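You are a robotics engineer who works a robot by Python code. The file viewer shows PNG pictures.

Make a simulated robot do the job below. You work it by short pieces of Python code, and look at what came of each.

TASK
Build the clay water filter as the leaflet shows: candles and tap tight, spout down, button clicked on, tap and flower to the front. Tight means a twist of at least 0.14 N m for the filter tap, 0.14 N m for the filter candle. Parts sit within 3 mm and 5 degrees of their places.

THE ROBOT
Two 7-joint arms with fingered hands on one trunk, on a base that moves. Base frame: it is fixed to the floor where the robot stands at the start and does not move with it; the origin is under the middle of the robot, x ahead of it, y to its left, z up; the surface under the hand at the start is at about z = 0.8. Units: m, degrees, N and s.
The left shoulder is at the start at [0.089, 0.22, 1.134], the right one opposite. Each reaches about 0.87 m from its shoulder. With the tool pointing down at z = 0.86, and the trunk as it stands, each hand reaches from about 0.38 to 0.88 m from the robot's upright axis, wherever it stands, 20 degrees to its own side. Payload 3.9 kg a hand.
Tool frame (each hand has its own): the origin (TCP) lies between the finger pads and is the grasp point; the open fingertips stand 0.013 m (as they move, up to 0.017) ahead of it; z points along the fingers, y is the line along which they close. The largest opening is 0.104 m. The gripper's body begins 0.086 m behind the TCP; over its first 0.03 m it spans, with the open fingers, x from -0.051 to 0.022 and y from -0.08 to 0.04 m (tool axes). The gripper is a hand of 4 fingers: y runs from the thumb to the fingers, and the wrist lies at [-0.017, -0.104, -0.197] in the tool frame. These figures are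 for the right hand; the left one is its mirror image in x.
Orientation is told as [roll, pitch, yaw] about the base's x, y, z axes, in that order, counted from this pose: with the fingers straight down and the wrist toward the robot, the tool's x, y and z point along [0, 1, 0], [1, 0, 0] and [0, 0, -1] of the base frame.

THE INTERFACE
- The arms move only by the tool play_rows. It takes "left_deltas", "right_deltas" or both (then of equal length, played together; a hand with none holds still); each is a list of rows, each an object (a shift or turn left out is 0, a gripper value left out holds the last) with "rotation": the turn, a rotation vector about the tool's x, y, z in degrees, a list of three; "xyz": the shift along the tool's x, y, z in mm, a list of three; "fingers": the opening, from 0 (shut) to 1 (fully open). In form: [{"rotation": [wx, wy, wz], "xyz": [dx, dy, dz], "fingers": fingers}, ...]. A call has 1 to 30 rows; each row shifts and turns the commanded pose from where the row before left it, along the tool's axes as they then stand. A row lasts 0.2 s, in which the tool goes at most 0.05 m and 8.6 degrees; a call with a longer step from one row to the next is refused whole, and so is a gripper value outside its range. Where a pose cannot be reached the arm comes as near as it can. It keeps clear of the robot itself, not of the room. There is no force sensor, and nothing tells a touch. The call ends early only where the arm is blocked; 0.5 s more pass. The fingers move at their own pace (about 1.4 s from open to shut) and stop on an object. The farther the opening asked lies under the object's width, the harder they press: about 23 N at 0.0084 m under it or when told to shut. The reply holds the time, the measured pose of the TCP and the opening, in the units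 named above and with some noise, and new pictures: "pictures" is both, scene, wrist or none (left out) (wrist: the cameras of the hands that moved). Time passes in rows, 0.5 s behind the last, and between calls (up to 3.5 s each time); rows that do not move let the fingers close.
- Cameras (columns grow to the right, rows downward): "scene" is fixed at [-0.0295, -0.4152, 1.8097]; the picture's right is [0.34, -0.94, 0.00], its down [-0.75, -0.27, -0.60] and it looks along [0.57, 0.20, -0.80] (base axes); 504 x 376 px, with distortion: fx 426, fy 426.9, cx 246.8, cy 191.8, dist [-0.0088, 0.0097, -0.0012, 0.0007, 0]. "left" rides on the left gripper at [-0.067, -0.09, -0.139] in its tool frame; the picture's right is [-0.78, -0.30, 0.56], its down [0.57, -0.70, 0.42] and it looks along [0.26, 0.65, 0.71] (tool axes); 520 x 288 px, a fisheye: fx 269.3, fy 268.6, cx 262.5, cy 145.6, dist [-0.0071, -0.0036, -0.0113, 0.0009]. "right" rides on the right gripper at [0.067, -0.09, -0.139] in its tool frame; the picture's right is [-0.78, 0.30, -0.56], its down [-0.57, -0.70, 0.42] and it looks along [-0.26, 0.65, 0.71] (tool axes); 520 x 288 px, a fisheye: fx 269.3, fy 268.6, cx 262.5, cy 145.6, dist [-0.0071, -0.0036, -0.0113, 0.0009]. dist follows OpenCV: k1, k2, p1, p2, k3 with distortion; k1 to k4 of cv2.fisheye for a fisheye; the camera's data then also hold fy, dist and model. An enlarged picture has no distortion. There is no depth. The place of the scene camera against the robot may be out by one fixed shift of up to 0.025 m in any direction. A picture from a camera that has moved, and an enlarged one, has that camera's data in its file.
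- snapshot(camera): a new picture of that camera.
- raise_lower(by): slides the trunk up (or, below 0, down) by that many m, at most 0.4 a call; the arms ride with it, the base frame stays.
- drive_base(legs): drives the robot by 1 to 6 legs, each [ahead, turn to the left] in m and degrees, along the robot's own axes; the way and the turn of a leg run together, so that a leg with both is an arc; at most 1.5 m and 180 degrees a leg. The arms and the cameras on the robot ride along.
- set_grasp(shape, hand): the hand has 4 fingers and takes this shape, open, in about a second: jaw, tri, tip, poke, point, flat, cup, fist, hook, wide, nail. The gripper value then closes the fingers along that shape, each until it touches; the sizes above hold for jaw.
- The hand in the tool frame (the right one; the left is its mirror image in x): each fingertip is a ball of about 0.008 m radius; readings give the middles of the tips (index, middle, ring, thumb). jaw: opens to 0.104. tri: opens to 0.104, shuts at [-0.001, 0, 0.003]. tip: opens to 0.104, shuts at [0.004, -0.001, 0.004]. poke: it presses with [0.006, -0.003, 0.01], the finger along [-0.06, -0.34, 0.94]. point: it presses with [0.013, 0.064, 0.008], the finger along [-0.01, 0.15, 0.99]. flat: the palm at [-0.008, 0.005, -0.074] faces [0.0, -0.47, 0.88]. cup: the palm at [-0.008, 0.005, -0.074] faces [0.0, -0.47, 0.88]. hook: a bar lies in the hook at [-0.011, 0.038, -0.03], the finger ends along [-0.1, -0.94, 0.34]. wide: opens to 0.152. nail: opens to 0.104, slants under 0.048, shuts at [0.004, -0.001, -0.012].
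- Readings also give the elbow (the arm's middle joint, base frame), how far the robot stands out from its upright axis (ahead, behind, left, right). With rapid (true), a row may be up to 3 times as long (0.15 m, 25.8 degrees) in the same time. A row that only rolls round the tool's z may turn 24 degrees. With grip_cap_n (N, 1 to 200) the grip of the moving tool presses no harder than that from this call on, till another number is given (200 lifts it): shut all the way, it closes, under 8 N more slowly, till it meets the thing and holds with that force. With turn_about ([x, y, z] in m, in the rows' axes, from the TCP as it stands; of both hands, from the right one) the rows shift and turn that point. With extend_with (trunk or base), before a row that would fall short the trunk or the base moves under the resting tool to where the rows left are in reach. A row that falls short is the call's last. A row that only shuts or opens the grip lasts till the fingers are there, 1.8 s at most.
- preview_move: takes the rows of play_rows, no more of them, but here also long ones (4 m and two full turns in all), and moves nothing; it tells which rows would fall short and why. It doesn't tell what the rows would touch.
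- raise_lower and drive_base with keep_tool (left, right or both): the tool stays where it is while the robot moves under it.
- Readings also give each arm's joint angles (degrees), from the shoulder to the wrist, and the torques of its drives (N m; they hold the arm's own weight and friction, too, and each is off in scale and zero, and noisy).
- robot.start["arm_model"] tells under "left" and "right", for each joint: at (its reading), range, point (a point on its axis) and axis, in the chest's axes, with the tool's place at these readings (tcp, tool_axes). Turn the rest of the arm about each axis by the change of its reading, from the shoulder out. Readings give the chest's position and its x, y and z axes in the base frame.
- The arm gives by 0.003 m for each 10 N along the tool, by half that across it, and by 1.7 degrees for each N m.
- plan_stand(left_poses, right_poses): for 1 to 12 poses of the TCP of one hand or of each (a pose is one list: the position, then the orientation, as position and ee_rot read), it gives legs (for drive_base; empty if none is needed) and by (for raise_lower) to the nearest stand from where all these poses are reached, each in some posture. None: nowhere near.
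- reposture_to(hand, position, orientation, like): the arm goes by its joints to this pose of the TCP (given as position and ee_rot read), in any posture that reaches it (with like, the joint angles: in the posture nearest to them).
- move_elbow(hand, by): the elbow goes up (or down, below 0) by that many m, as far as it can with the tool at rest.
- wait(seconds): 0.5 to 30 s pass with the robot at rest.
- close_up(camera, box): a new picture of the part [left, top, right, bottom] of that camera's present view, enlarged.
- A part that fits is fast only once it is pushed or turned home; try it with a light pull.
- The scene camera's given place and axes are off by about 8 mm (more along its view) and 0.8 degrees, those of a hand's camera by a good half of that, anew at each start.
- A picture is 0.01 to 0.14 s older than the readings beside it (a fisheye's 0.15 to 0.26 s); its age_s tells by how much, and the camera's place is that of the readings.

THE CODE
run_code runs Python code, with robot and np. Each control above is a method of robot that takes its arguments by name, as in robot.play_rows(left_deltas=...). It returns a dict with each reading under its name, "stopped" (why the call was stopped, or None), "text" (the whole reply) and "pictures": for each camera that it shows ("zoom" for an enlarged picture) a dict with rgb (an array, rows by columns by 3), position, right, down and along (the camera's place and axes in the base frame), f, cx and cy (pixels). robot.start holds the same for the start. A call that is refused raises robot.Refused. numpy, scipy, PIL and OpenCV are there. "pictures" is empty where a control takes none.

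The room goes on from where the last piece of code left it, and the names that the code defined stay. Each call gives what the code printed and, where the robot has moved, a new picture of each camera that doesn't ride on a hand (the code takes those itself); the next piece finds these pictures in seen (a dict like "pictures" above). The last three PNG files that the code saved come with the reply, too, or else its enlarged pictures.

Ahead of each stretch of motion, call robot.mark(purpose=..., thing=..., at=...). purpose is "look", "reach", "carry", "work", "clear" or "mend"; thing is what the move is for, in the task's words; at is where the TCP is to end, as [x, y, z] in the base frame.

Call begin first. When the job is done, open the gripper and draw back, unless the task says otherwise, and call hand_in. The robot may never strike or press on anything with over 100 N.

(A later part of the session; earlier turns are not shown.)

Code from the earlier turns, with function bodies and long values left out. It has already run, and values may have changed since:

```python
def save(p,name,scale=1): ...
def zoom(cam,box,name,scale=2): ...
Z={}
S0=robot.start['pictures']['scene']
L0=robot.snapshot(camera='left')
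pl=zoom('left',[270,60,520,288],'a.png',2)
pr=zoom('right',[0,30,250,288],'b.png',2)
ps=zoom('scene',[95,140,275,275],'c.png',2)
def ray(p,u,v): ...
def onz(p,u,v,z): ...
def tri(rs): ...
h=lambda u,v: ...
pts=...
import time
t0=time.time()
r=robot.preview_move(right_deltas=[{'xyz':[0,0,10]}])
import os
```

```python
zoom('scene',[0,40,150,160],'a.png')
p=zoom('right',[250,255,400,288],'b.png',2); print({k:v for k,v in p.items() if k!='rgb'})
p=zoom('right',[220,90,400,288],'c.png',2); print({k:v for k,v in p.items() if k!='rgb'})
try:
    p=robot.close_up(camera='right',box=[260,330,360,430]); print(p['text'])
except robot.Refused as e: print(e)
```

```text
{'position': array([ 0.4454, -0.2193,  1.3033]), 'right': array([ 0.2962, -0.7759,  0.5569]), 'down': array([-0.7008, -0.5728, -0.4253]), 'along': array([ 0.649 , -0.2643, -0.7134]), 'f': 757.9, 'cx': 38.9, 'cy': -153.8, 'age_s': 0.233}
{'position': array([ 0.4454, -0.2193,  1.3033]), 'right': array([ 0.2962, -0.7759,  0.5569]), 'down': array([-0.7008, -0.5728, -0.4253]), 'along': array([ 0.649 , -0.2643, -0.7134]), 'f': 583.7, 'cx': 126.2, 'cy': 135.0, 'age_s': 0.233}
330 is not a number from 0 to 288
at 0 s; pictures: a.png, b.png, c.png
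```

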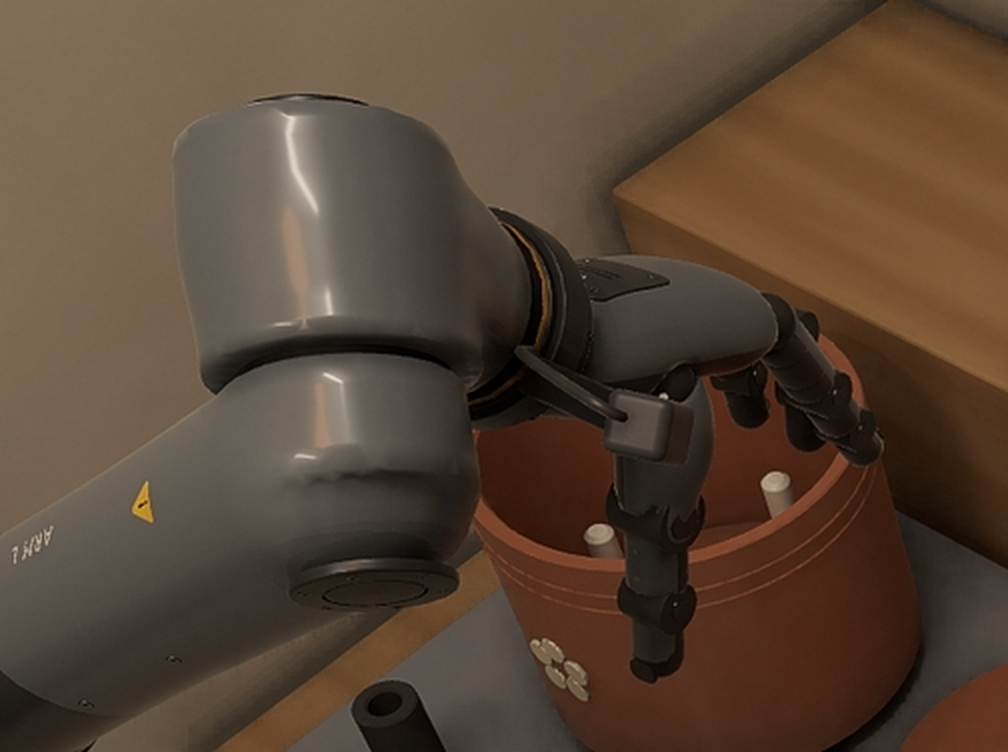

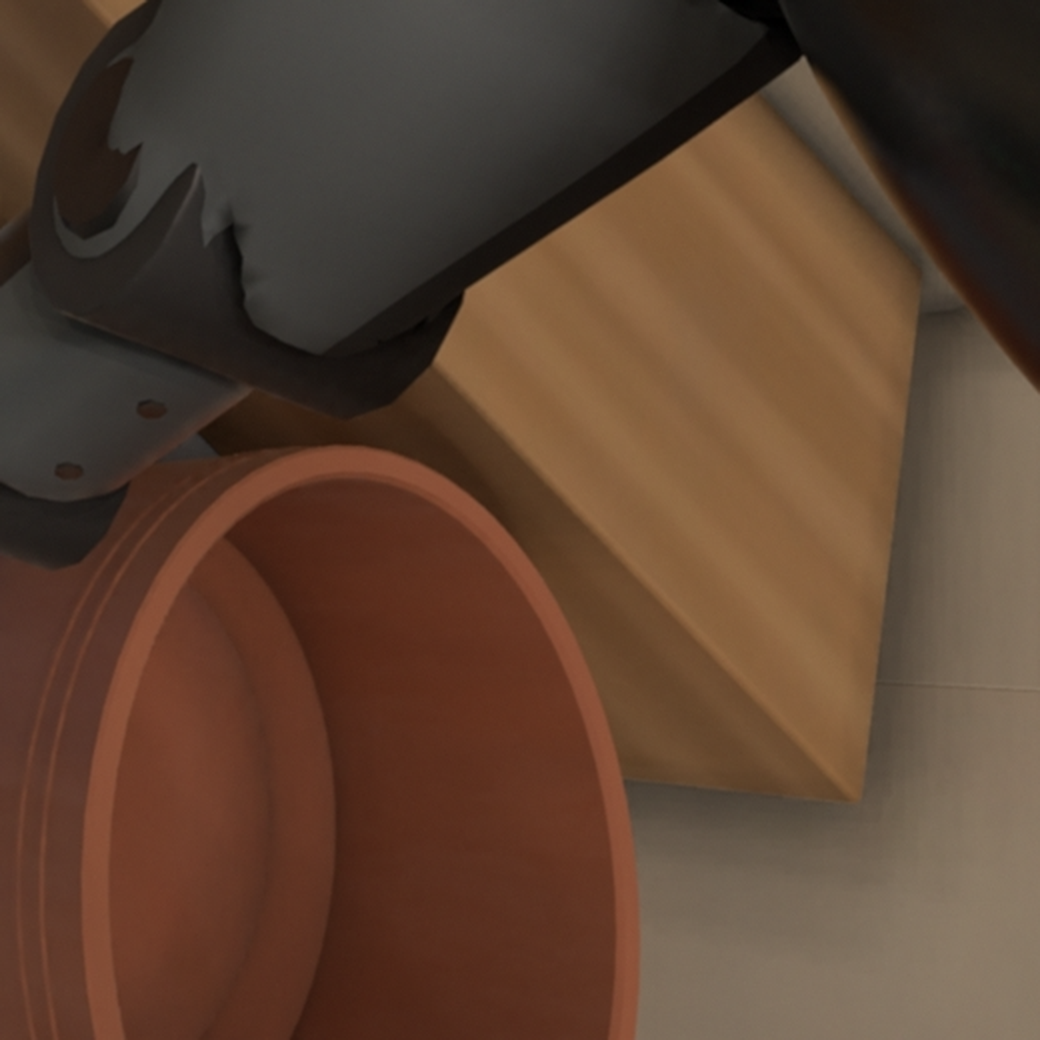

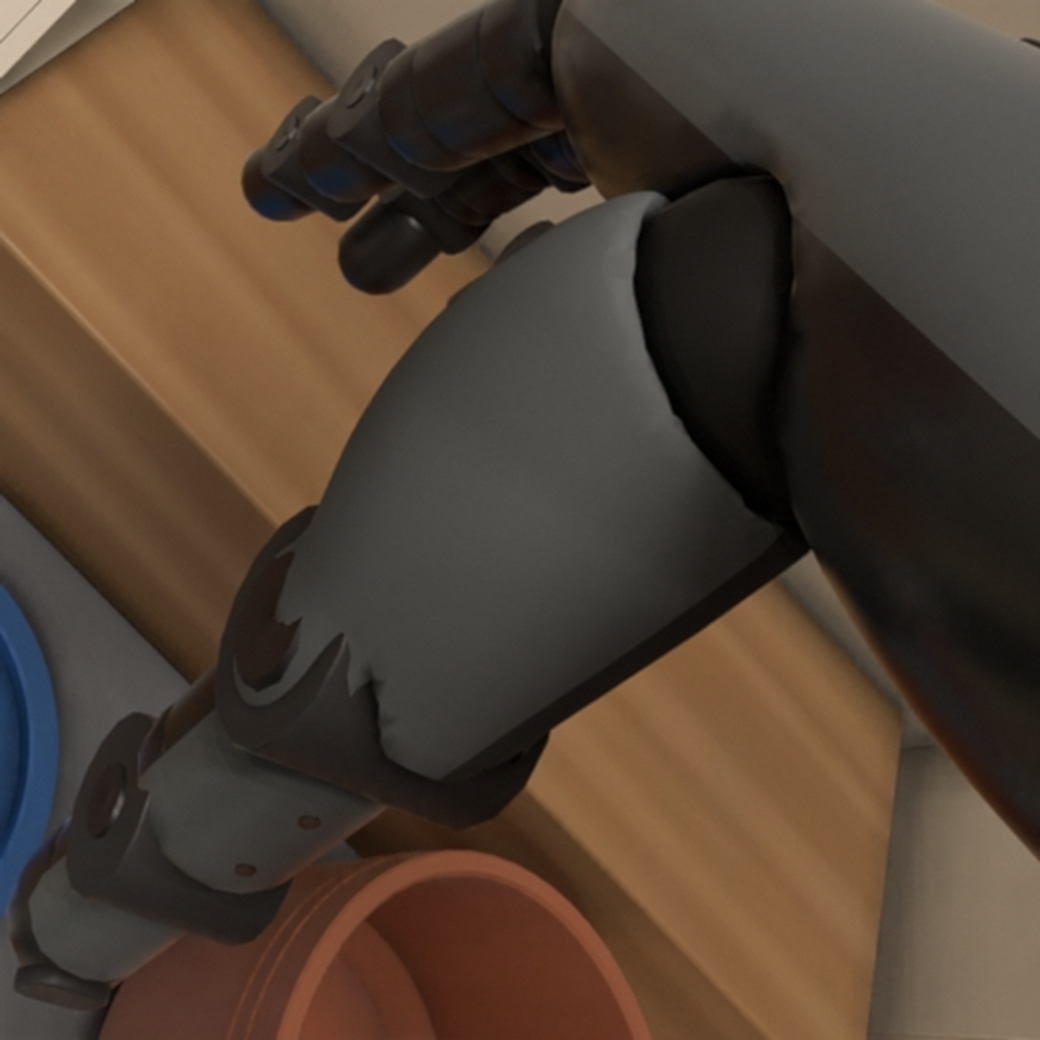

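```python
src=r'''
import numpy as np, cv2
from PIL import Image, ImageDraw
from scipy.spatial.transform import Rotation as Rot
from scipy.optimize import least_squares
from scipy import ndimage as ndi
def Ex(v): return Rot.from_rotvec(v).as_matrix()
def unit(v):
    v=np.asarray(v,float); return v/np.linalg.norm(v)
def prep(p,cam):
    p['cam']=cam; p['R0']=np.array([p['right'],p['down'],p['along']],float).T
    u,_,vt=np.linalg.svd(p['R0']); p['R0']=u@vt
    p['p0']=np.array(p['position'],float); return p
def campose(p,cal=None):
    c=(CAL if cal is None else cal)[p['cam']]
    return p['p0']+p['R0']@c[:3], p['R0']@Ex(c[3:])
def proj(p,X,cal=None):
    o,R=campose(p,cal); Y=(np.asarray(X,float)-o)@R
    return np.stack([p['cx']+p['f']*Y[...,0]/Y[...,2],p['cy']+p['f']*Y[...,1]/Y[...,2]],-1)
def rays(p,uv,cal=None):
    o,R=campose(p,cal); uv=np.asarray(uv,float)
    d=np.stack([(uv[...,0]-p['cx'])/p['f'],(uv[...,1]-p['cy'])/p['f'],np.ones(uv.shape[:-1])],-1)@R.T
    return o,d/np.linalg.norm(d,axis=-1,keepdims=True)
def H(u,v,s=2): return np.array([(u+0.5)/s-0.5,(v+0.5)/s-0.5])
def onplane(p,uv,P,n,cal=None):
    o,d=rays(p,uv,cal); n=np.asarray(n,float)
    return o+d*(((np.asarray(P)-o)@n)/(d@n))[...,None]
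def atz(p,u,v,z,s=2): return onplane(p,H(u,v,s),[0,0,z],[0,0,1.])
def tri2(obs,s=2):
    A=np.zeros((3,3));b=np.zeros(3);rs=[rays(p,H(u,v,s)) for p,u,v in obs]
    for o,d in rs:
        M=np.eye(3)-np.outer(d,d);A+=M;b+=M@o
    X=np.linalg.solve(A,b)
    return X,[round(float(1000*np.linalg.norm(np.cross(X-o,d))),1) for o,d in rs]
def basis(n):
    n=unit(n); a=np.array([1.,0,0]) if abs(n[0])<0.9 else np.array([0,1.,0])
    e1=unit(a-n*(a@n)); return e1,np.cross(n,e1)
def circ(c,r,n=(0,0,1),N=120,a0=0,a1=360):
    e1,e2=basis(n); t=np.radians(np.linspace(a0,a1,N,endpoint=False))
    return np.asarray(c)+r*(np.outer(np.cos(t),e1)+np.outer(np.sin(t),e2))
def cres(p,uv,c,r,n=(0,0,1),cal=None):
    g=lambda q:np.linalg.norm(onplane(p,q,c,n,cal)-c,axis=-1)-r
    g0=g(uv);gu=(g(uv+[.3,0])-g0)/.3;gv=(g(uv+[0,.3])-g0)/.3
    return g0/np.hypot(gu,gv)
def grads(p,sig=1.0):
    k='G%s'%sig
    if k not in p:
        I=np.sqrt(np.asarray(p['rgb'],float)+8)*10
        p[k]=(np.stack([ndi.gaussian_filter(I[...,i],sig,order=(0,1)) for i in range(3)],-1).astype(np.float32),np.stack([ndi.gaussian_filter(I[...,i],sig,order=(1,0)) for i in range(3)],-1).astype(np.float32))
    return p[k]
def gsamp(p,uv,nn,sig=1.0):
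    gx,gy=grads(p,sig); sh=uv.shape[:-1]; q=uv.reshape(-1,2)
    out=0
    nn=np.broadcast_to(nn,uv.shape).reshape(-1,2)
    for i in range(3):
        a=ndi.map_coordinates(gx[...,i],[q[:,1],q[:,0]],order=1,cval=0);b=ndi.map_coordinates(gy[...,i],[q[:,1],q[:,0]],order=1,cval=0)
        out=out+(a*nn[:,0]+b*nn[:,1])**2
    return np.sqrt(out).reshape(sh)
def curve_n(uv):
    t=np.gradient(uv,axis=0); nn=np.stack([t[:,1],-t[:,0]],-1); return nn/np.linalg.norm(nn,axis=1,keepdims=True)
def snap(p,uv,nn,w=2.,th=1.0,sig=1.0):
    s=np.arange(-w,w+.01,.125); g=gsamp(p,uv[:,None]+s[None,:,None]*nn[:,None],nn[:,None],sig)
    i=g.argmax(1); h,W=p['rgb'].shape[:2]
    ok=(i>0)&(i<len(s)-1)&(g.max(1)>th)&(uv[:,0]>3)&(uv[:,0]<W-4)&(uv[:,1]>3)&(uv[:,1]<h-4)
    # centroid about the peak
    wgt=np.clip(g-0.75*g.max(1,keepdims=True),0,None)*(np.abs(s[None]-s[i][:,None])<1.3)
    so=(wgt*s).sum(1)/(wgt.sum(1)+1e-9)
    return (uv+so[:,None]*nn)[ok]
def findcirc(p,c,r,n=(0,0,1),W=6,dr=0.0,a0=0,a1=360,N=120,cap=5.,th=1.0,sig=1.0,tol=0.6,freer=True):
    c=np.asarray(c,float); best=(-1,)
    for rr in (r+np.linspace(-dr,dr,9) if dr else [r]):
        uv=proj(p,circ(c,rr,n,N,a0,a1)); nn=curve_n(uv)
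        st=1. if W<=12 else 1.5
        sh=np.stack(np.meshgrid(np.arange(-W,W+.1,st),np.arange(-W,W+.1,st)),-1).reshape(-1,2)
        sc=np.minimum(gsamp(p,uv[None,::2]+sh[:,None],nn[None,::2],sig),cap).mean(1); i=sc.argmax()
        if sc[i]>best[0]: best=(sc[i],rr,sh[i],uv,nn)
    _,rr,sh,uv,nn=best; e1,e2=basis(n)
    c=onplane(p,proj(p,c)+sh,c,n); uv=uv+sh
    for w in (2.5,1.75,1.5):
        q=snap(p,uv,nn,w,th,sig)
        if len(q)<6: return None
        s=least_squares(lambda x:cres(p,q,c+(x[0]*e1+x[1]*e2)/1000,rr+(x[2]/1000 if freer else 0),n),np.zeros(3),loss='cauchy',f_scale=0.3)
        c=c+(s.x[0]*e1+s.x[1]*e2)/1000; rr=rr+(s.x[2]/1000 if freer else 0)
        uv=proj(p,circ(c,rr,n,N,a0,a1)); nn=curve_n(uv)
    ok=np.abs(s.fun)<tol
    return dict(p=p,uv=q[ok],c=c,r=rr,n=np.asarray(n,float),k=int(ok.sum()),rms=float(np.sqrt(np.mean(s.fun[ok]**2))))
def draw(p,curves=(),dots=(),s=2,gain=1.0,crop=None):
    a=np.asarray(p['rgb'],float)
    if gain!=1: a=255*np.clip(a/255*gain,0,1)**0.8
    im=Image.fromarray(a.astype(np.uint8)); im=im.resize((int(im.width*s),int(im.height*s)),Image.LANCZOS); d=ImageDraw.Draw(im)
    cols=['lime','cyan','yellow','magenta','red','white']
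    for i,X in enumerate(curves):
        X=np.atleast_2d(X); uv=(proj(p,X)+.5)*s-.5
        for u,v in uv:
            k=3 if len(uv)<8 else 0.6
            d.ellipse([u-k,v-k,u+k,v+k],outline=cols[i%6])
    for i,uv in enumerate(dots):
        for u,v in (np.atleast_2d(uv)+.5)*s-.5: d.ellipse([u-1,v-1,u+1,v+1],fill=cols[i%6])
    return im.crop(crop) if crop else im
def sheet(ims,name,cols=3,w=520):
    ims=[im.resize((w,int(im.height*w/im.width)),Image.LANCZOS) for im in ims]
    rows=[ims[i:i+cols] for i in range(0,len(ims),cols)]
    hs=[max(i.height for i in r) for r in rows]
    o=Image.new('RGB',(w*min(cols,len(ims)),sum(hs)))
    for j,r in enumerate(rows):
        for i,im in enumerate(r): o.paste(im,(i*w,sum(hs[:j])))
    o.save(name)
'''
open('vis.py','w').write(src); exec(src)
CAL={'scene':np.zeros(6),'left':np.zeros(6),'right':np.zeros(6)}
prep(ps,'scene');prep(pl,'left');prep(pr,'right')
names=list(pts); X0=np.array([tri2(pts[k])[0] for k in names])
SIG={'scene':np.r_[[.012]*3,[np.radians(.5)]*3],'left':np.r_[[.003]*3,[np.radians(.3)]*3],'right':np.r_[[.003]*3,[np.radians(.3)]*3]}
def f(x):
    cal={k:x[6*i:6*i+6]*SIG[k] for i,k in enumerate(CAL)}; X=X0+x[18:].reshape(-1,3)/1000
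    res=[x[:18]]
    for j,k in enumerate(names):
        for p,u,v in pts[k]: res.append((proj(p,X[j],cal)-H(u,v))/0.7)
    return np.concatenate(res)
s=least_squares(f,np.zeros(18+X0.size),loss='soft_l1')
for i,k in enumerate(CAL): CAL[k]=s.x[6*i:6*i+6]*SIG[k]; print(k,CAL[k][:3]*1000,np.degrees(CAL[k][3:]))
for k in names: print(k,*tri2(pts[k]))
```

```text
scene [-0.475  -2.4303 16.3443] [ 0.2652 -0.0587  0.027 ]
left [-1.5752  1.3459 -0.2409] [-0.0701 -0.1766 -0.1674]
right [1.7529 1.0567 0.6476] [-0.6101  0.1069  0.0661]
plateFL [0.4606 0.0198 0.8197] [0.2, 0.5, 0.7]
plateFR [ 0.4122 -0.1697  0.8182] [0.3, 0.2, 0.4]
gasket [0.4914 0.0691 0.8177] [0.3, 0.1, 0.3]
sleeveB [0.5304 0.0489 0.8688] [1.0, 1.8, 0.9]
candA [0.56   0.1255 0.9168] [0.6, 0.6, 0.3]
candB [0.4944 0.1298 0.9161] [0.0, 0.0]
candC [ 0.4299 -0.2127  0.9196] [0.0, 0.0]
knob [0.6937 0.1059 0.8552] [0.1, 0.2, 0.3]
ring [ 0.4781 -0.0851  0.8233] [0.3, 0.3, 0.3]
standtop [ 0.5991 -0.1204  0.8932] [4.9, 1.1, 4.8]
at 0 s; pictures: none, as the robot has not moved
```

```python
src2=r'''
NOW={}
def cur(cam):
    if cam not in NOW:
        NOW[cam]=prep(robot.snapshot(camera=cam)['pictures'][cam],cam)
    return NOW[cam]
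def natpx(cam,P):
    p=cur(cam); o,R=campose(p); Y=(np.asarray(P,float)-o)@R
    if cam=='scene': return np.array([246.8+426*Y[0]/Y[2],191.8+426.9*Y[1]/Y[2]]),np.linalg.norm(Y)
    rr=np.hypot(Y[0],Y[1]); th=np.arctan2(rr,Y[2]); td=th*(1-.0071*th**2-.0036*th**4-.0113*th**6+.0009*th**8)
    return np.array([262.5+269.3*td*Y[0]/rr,145.6+268.6*td*Y[1]/rr]),np.linalg.norm(Y)
def look(cam,P,half):
    (u,v),D=natpx(cam,P)
    if cam=='scene':
        hh=max(31.5,426*half/D*1.05); hw=hh*504/376; hh=min(hh,188);hw=min(hw,252)
        u=np.clip(u,hw,504-hw);v=np.clip(v,hh,376-hh); box=[u-hw,v-hh,u+hw,v+hh]
    else:
        hw=hh=max(20,269*np.arctan(half/D))
        u=np.clip(u,8,512);v=np.clip(v,8,280)
        hw=min(hw,u,520-u); hh=min(hh,v,288-v); box=[u-hw,v-hh,u+hw,v+hh]
    p=prep(robot.close_up(camera=cam,box=[float(np.clip(b,0,m)) for b,m in zip(box,[520 if cam!='scene' else 504,288 if cam!='scene' else 376]*2)])['pictures']['zoom'],cam)
    p['pose']=POSE[0]; return p
POSE=[0]
'''
open('vis2.py','w').write(src2); exec(src2)
P0={}
P0['s_stand']=look('scene',[0.59,-0.115,0.87],0.11)
P0['l_stand']=look('left',[0.59,-0.115,0.89],0.11)
P0['r_stand']=look('right',[0.59,-0.115,0.89],0.11)
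for k in P0: print(k,P0[k]['f'])
cs=[circ([0.596,-0.118,0.895],0.095),circ([0.596,-0.118,0.895],0.088)]
for k,n in zip(P0,'abc'): draw(P0[k],cs).save(n+'.png')
```

```text
s_stand 1869.2
l_stand 495.8
r_stand 598.0
at 0 s; pictures: a.png, b.png, c.png
```

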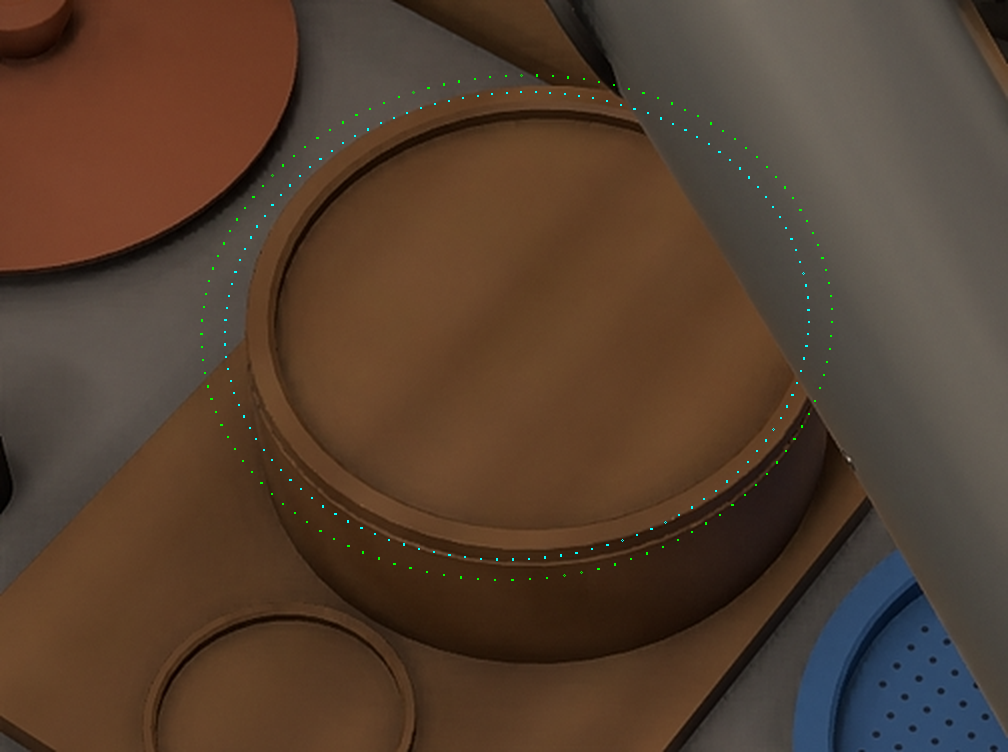

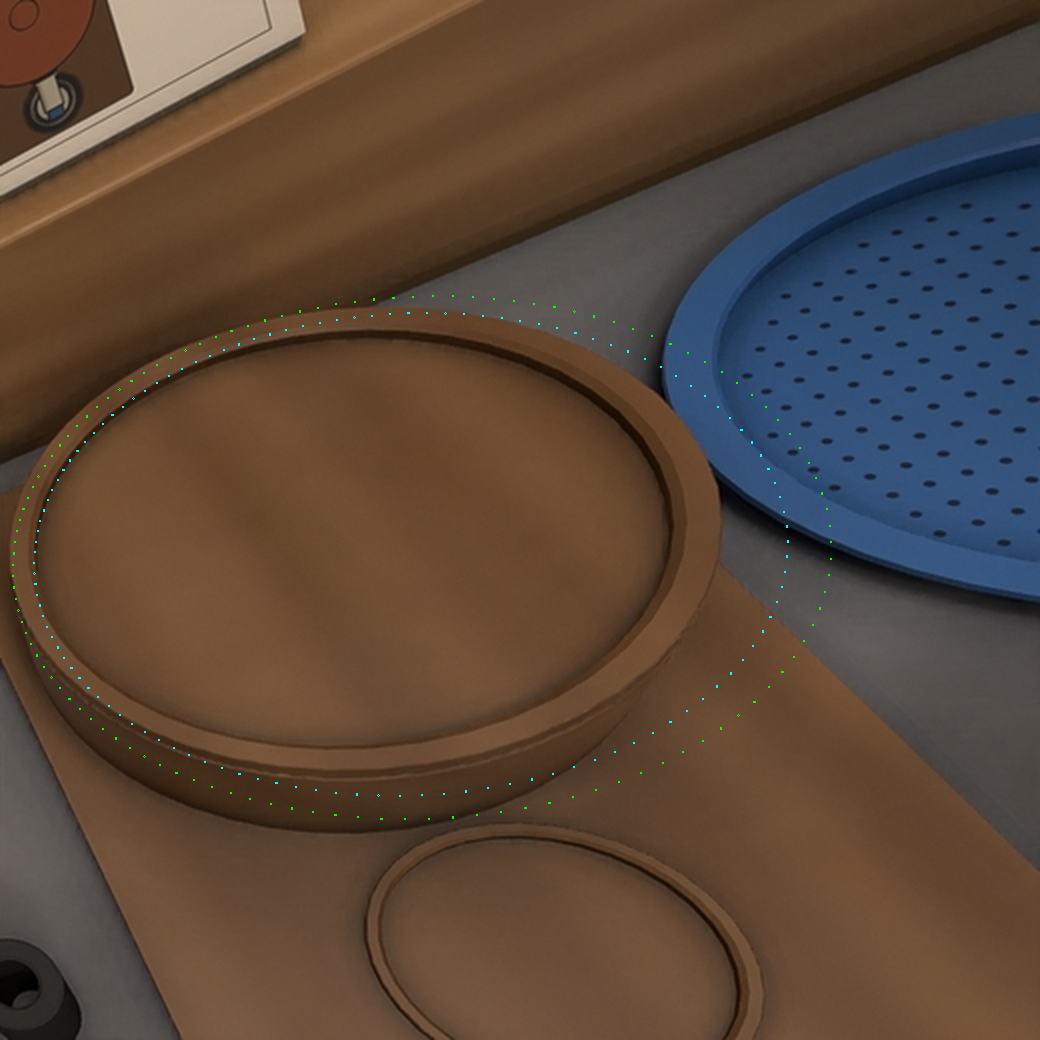

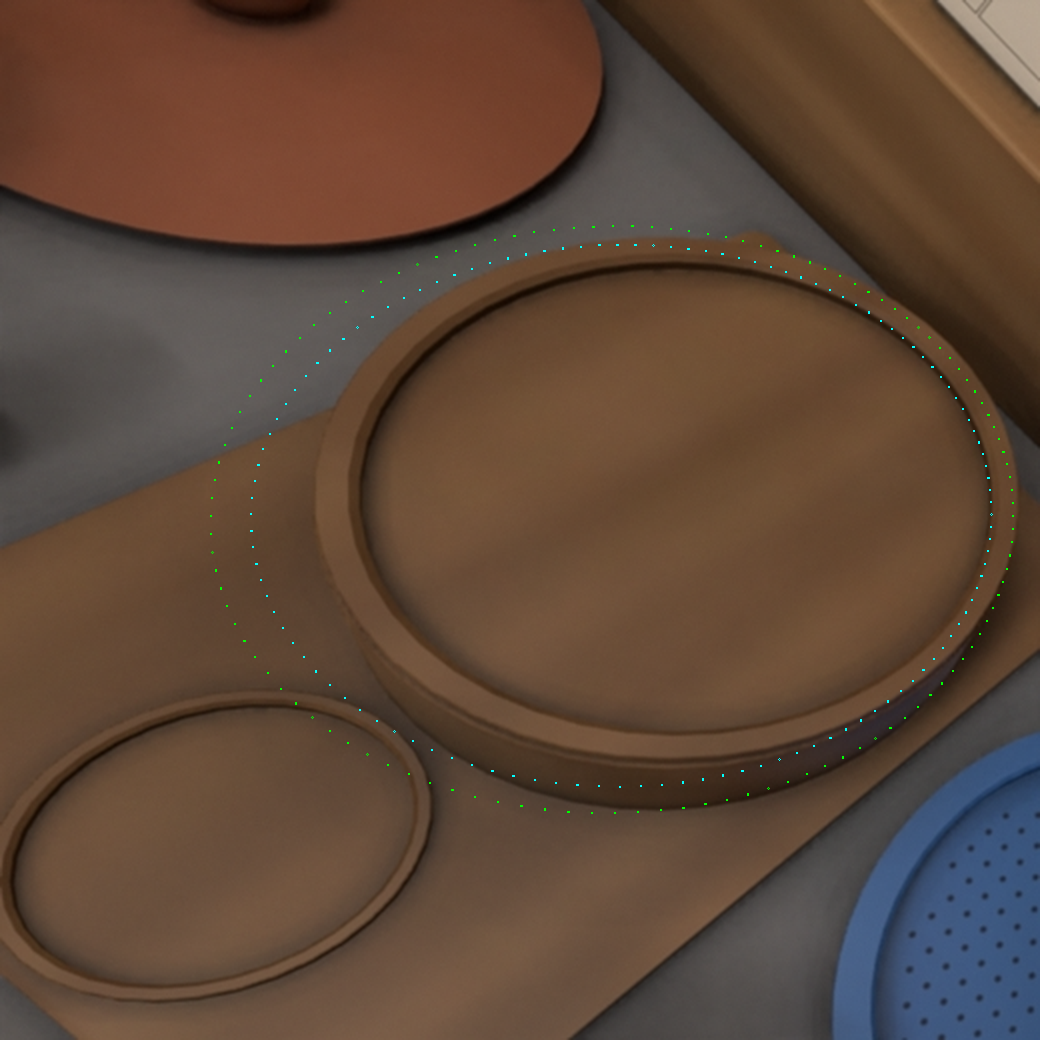

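```python
def mancirc(obs,c,r,n=(0,0,1),fix={}):
    def f(x):
        res=[cres(p,np.array([H(*q) for q in qs]),x[:3],x[3],n) for p,qs in obs]
        res+= [[(x[i]-v)*1e5] for i,v in fix.items()]
        return np.concatenate(res)
    s=least_squares(f,np.r_[c,r],x_scale=.001); return s.x, np.round(np.sqrt(np.mean(s.fun**2)),2)
print('stand out',mancirc([(P0['s_stand'],[(246,320),(540,85),(540,549),(340,152),(760,463)]),(P0['l_stand'],[(10,550),(721,515),(375,306),(345,769)]),(P0['r_stand'],[(315,490),(1018,495),(680,236),(680,761)])],[.6,-.118,.88],.088))
print('stand in',mancirc([(P0['s_stand'],[(268,320),(540,108),(540,529)]),(P0['l_stand'],[(30,550),(687,515),(375,329),(345,746)]),(P0['r_stand'],[(349,490),(997,495),(680,262),(680,732)])],[.6,-.118,.88],.08))
P0['s_pot']=look('scene',[0.56,-0.56,0.90],0.125)
P0['r_pot']=look('right',[0.56,-0.56,0.90],0.2)
P0['r_tap']=prep(robot.close_up(camera='right',box=[60,150,330,288])['pictures']['zoom'],'right')
for k,n in zip(['s_pot','r_pot','r_tap'],'abc'): draw(P0[k]).save(n+'.png'); print(P0[k]['f'])
```

```text
stand out (array([ 0.6115, -0.1195,  0.8822,  0.0898]), np.float64(1.14))
stand in (array([ 0.6104, -0.1195,  0.8821,  0.0822]), np.float64(1.97))
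1542.2
609.0
373.4
at 0 s; pictures: a.png, b.png, c.png
```

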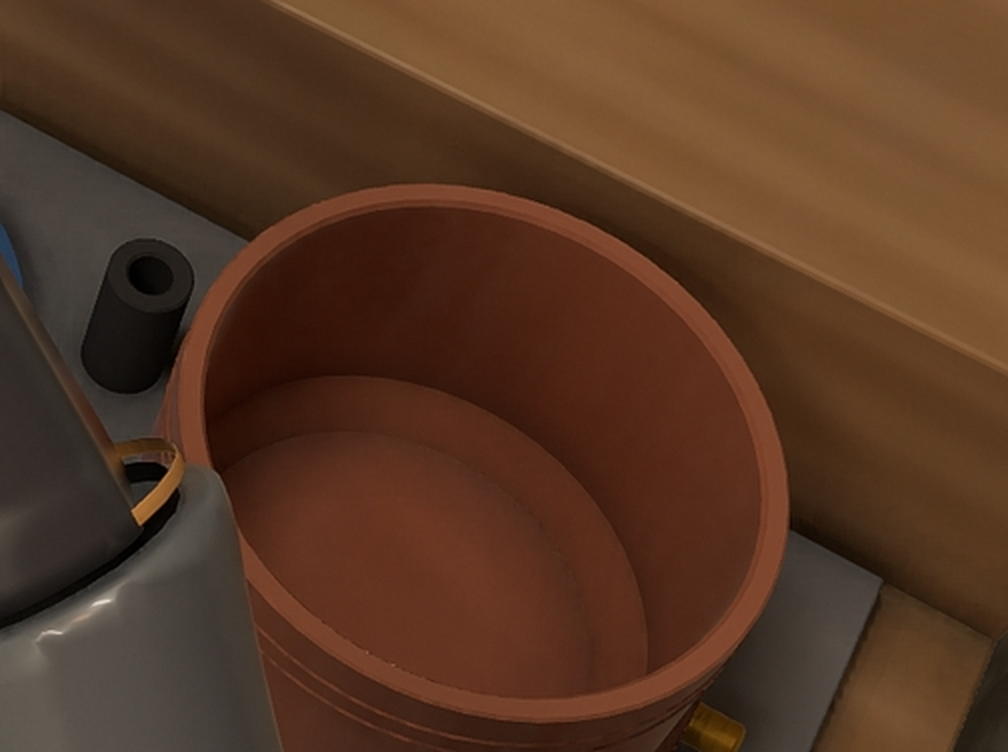

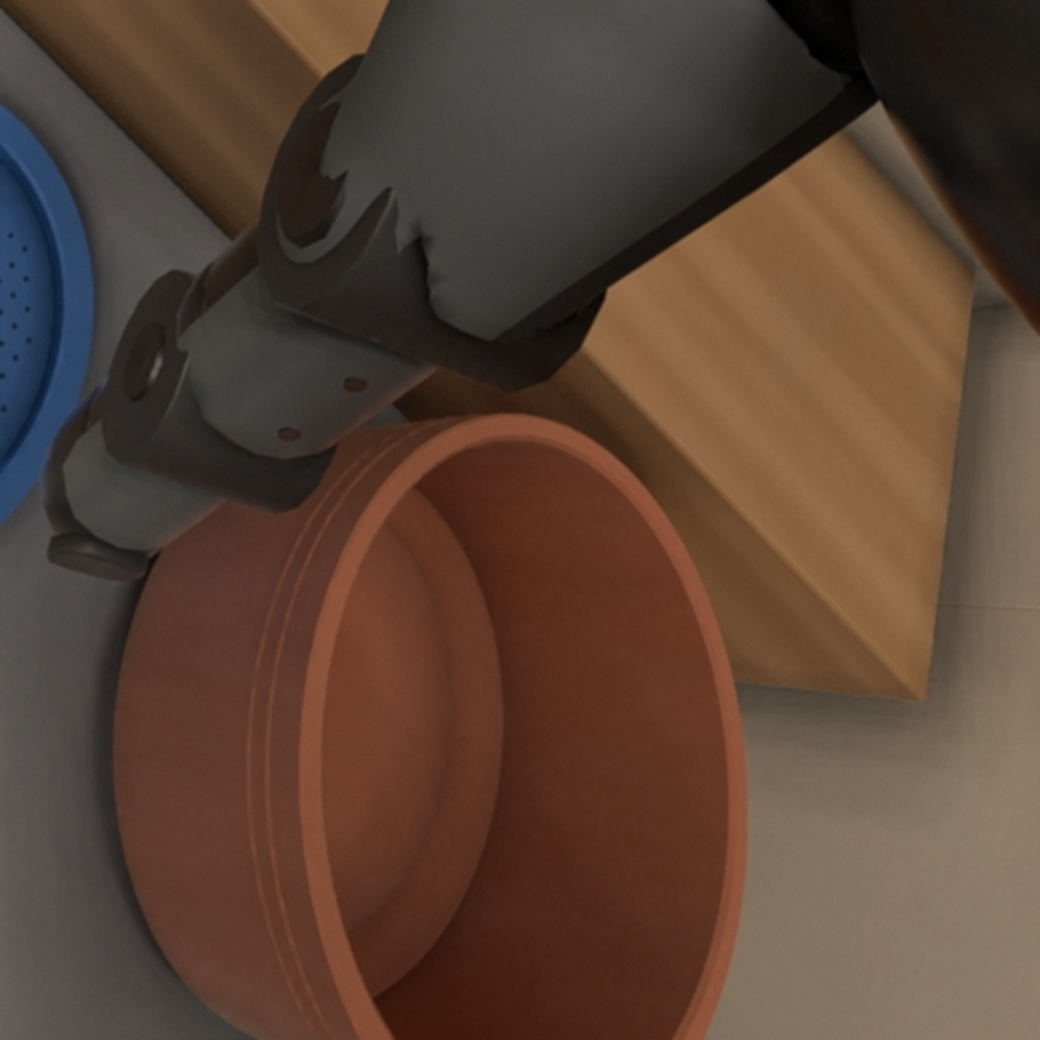

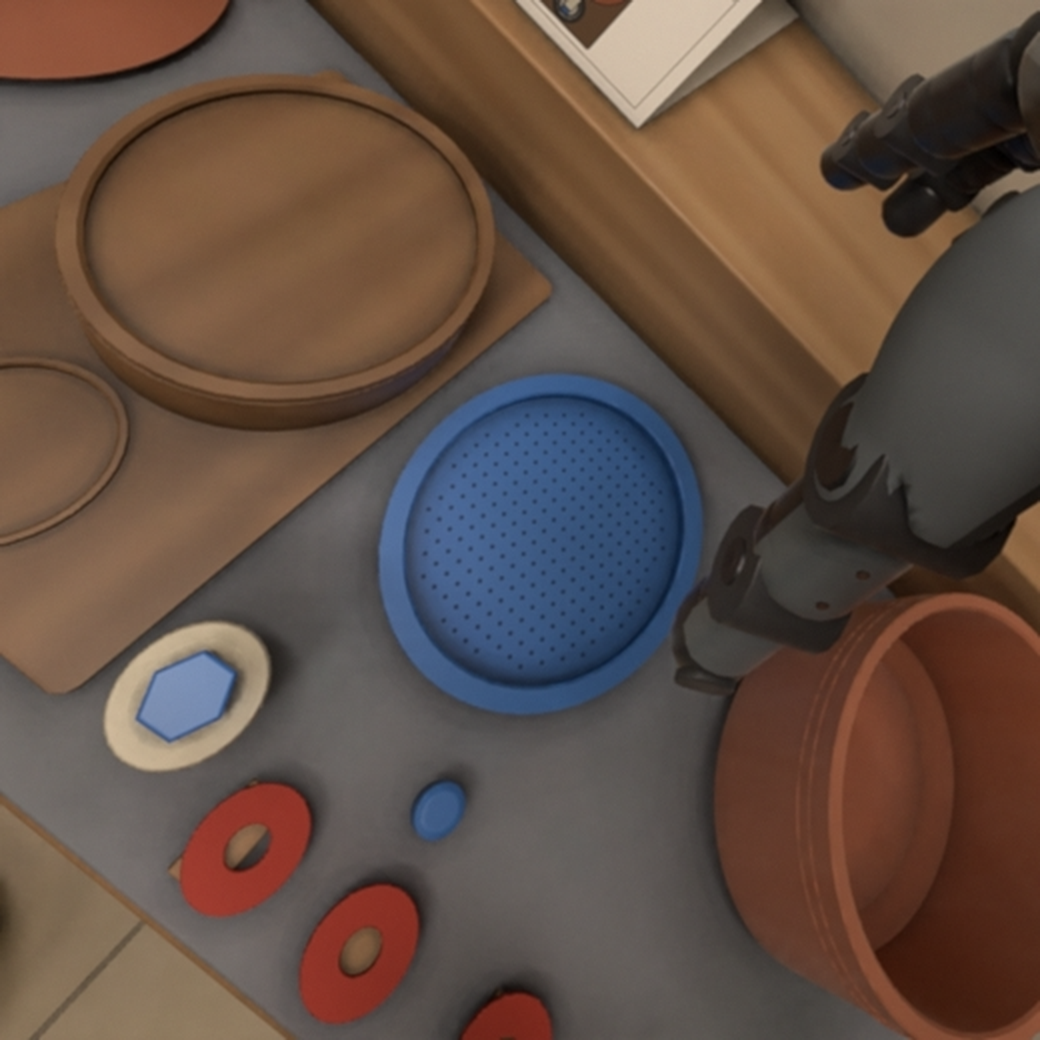

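```python
print('pot out',mancirc([(P0['s_pot'],[(430,184),(789,510),(560,722),(179,380),(700,310),(300,633)]),(P0['r_pot'],[(505,414),(748,810),(300,760),(350,530),(680,540)])],[.56,-.57,.93],.09))
print('pot in',mancirc([(P0['s_pot'],[(430,207),(762,510),(560,699),(204,380)]),(P0['r_pot'],[(515,441),(729,810),(321,760)])],[.56,-.57,.93],.08))
print('strainer',mancirc([(P0['r_tap'],[(555,374),(703,520),(525,714),(379,565)]),(P0['l_stand'],[(663,365),(1030,115),(1030,600),(830,545),(800,205)]),(P0['s_stand'],[(794,730),(890,556)])],[.6,-.3,.83],.09))
prep(Z['w'],'scene');prep(Z['g'],'scene');prep(Z['s'],'scene')
print('w1',mancirc([(P0['r_tap'],[(180,878),(312,820),(272,784),(220,916)]),(Z['w'],[(110,286),(326,286),(218,184),(218,388)])],[.4,-.28,.82],.022))
print('w2',mancirc([(P0['r_tap'],[(301,985),(420,925),(385,884),(335,1023)]),(Z['w'],[(383,470),(603,470),(492,365),(492,577)])],[.4,-.35,.82],.022))
print('lid',mancirc([(ps,[(227,160),(570,132),(410,19),(380,275)]),(pl,[(240,255),(383,243),(322,181),(290,318)]),(pr,[(245,133),(479,163),(340,84),(385,212)])],[.69,.1,.83],.09))
print('ring',mancirc([(ps,[(472,565),(646,565),(560,490),(556,638)]),(P0['r_stand'],[(432,805),(265,690),(160,1001)]),(P0['l_stand'],[(366,925),(763,990),(520,824)])],[.478,-.085,.82],.04))
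```

```text
pot out (array([ 0.5025, -0.5476,  0.9543,  0.0917]), np.float64(2.7))
pot in (array([ 0.5026, -0.5483,  0.9532,  0.084 ]), np.float64(2.25))
strainer (array([ 0.5544, -0.3202,  0.8223,  0.0923]), np.float64(1.19))
w1 (array([ 0.3882, -0.267 ,  0.8212,  0.0221]), np.float64(1.23))
w2 (array([ 0.3697, -0.332 ,  0.8216,  0.022 ]), np.float64(1.47))
lid (array([0.6952, 0.1064, 0.8188, 0.0925]), np.float64(0.66))
ring (array([ 0.4794, -0.0849,  0.8235,  0.0414]), np.float64(0.58))
at 0 s; pictures: none, as the robot has not moved
```

```python
OBJ={'stand_o':[.6115,-.1195,.8822,.0898],'pot_o':[.5025,-.5476,.9543,.0917],'strainer':[.5544,-.3202,.8223,.0923],'w1':[.3882,-.267,.8212,.022],'w2':[.3697,-.332,.8216,.022],
'lid':[.6952,.1064,.8188,.0925],'ring':[.4794,-.0849,.8235,.0414],'gasket':[.4914,.0691,.8177,.0165],'sleeveB':[.5304,.0489,.8688,.015],'sleeveB_i':[.5304,.0489,.8688,.008],'w1_i':[.3882,-.267,.8212,.008],'w2_i':[.3697,-.332,.8216,.008]}
OBJ={k:np.array(v) for k,v in OBJ.items()}
OBS=[]
def obs(name,cam,W=8,dr=0.0,half=None,p=None,**kw):
    c,r=OBJ[name][:3],OBJ[name][3]
    if p is None: p=look(cam,c,half or max(r*1.25,0.03))
    o=findcirc(p,c,r,W=W,dr=dr,**kw)
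    if o is None: print(name,cam,'none'); return None
    o['name']=name; print(name,cam,o['c'],round(o['r'],4),o['k'],round(o['rms'],2),'f',p['f']); return o
new=[]
for n,cams in [('stand_o','slr'),('pot_o','sr'),('strainer','slr'),('w1','sr'),('w2','sr'),('lid','slr'),('ring','slr'),('gasket','slr')]:
    for cch in cams:
        cam={'s':'scene','l':'left','r':'right'}[cch]
        o=obs(n,cam,W=4,dr=0.0015 if n=='gasket' else 0)
        if o: new.append(o)
for j in range(0,len(new),9):
    sheet([draw(o['p'],dots=[o['uv']],s=1.5) for o in new[j:j+9]],'abc'[j//9]+'.png',3,500)
```

```text
stand_o scene [ 0.6103 -0.1185  0.8822] 0.0892 78 0.25 f 1831.1
stand_o left [ 0.6126 -0.1199  0.8822] 0.09 112 0.24 f 480.1
stand_o right [ 0.6117 -0.1192  0.8822] 0.0897 109 0.24 f 653.0
pot_o scene [ 0.5011 -0.5473  0.9543] 0.091 106 0.24 f 1560.6
pot_o right [ 0.5051 -0.5491  0.9543] 0.0924 64 0.27 f 946.5
strainer scene [ 0.5542 -0.318   0.8223] 0.0912 67 0.19 f 1759.5
strainer left [ 0.5561 -0.3211  0.8223] 0.0919 56 0.29 f 771.7
strainer right [ 0.5551 -0.3217  0.8223] 0.0924 115 0.12 f 866.6
w1 scene [ 0.3882 -0.2662  0.8212] 0.0219 112 0.16 f 2538.3
w1 right [ 0.3878 -0.2685  0.8212] 0.0226 17 0.28 f 1891.3
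w2 scene [ 0.3696 -0.3311  0.8216] 0.0219 114 0.19 f 2538.3
w2 right none
lid scene [0.6938 0.1069 0.8188] 0.0925 95 0.29 f 2035.4
lid left [0.6975 0.1068 0.8188] 0.0939 101 0.25 f 1043.6
lid right [0.695  0.1056 0.8188] 0.093 114 0.15 f 457.7
ring scene [ 0.4774 -0.0851  0.8235] 0.0409 63 0.24 f 2538.3
ring left [ 0.48   -0.0853  0.8235] 0.0412 118 0.23 f 839.8
ring right [ 0.4792 -0.0849  0.8235] 0.0411 118 0.23 f 907.5
gasket scene [0.4918 0.0702 0.8177] 0.0151 105 0.15 f 2535.9
gasket left [0.4917 0.0691 0.8177] 0.0154 109 0.31 f 1939.9
gasket right [0.491  0.0694 0.8177] 0.0152 36 0.16 f 1939.9
at 0 s; pictures: a.png, b.png, c.png
```

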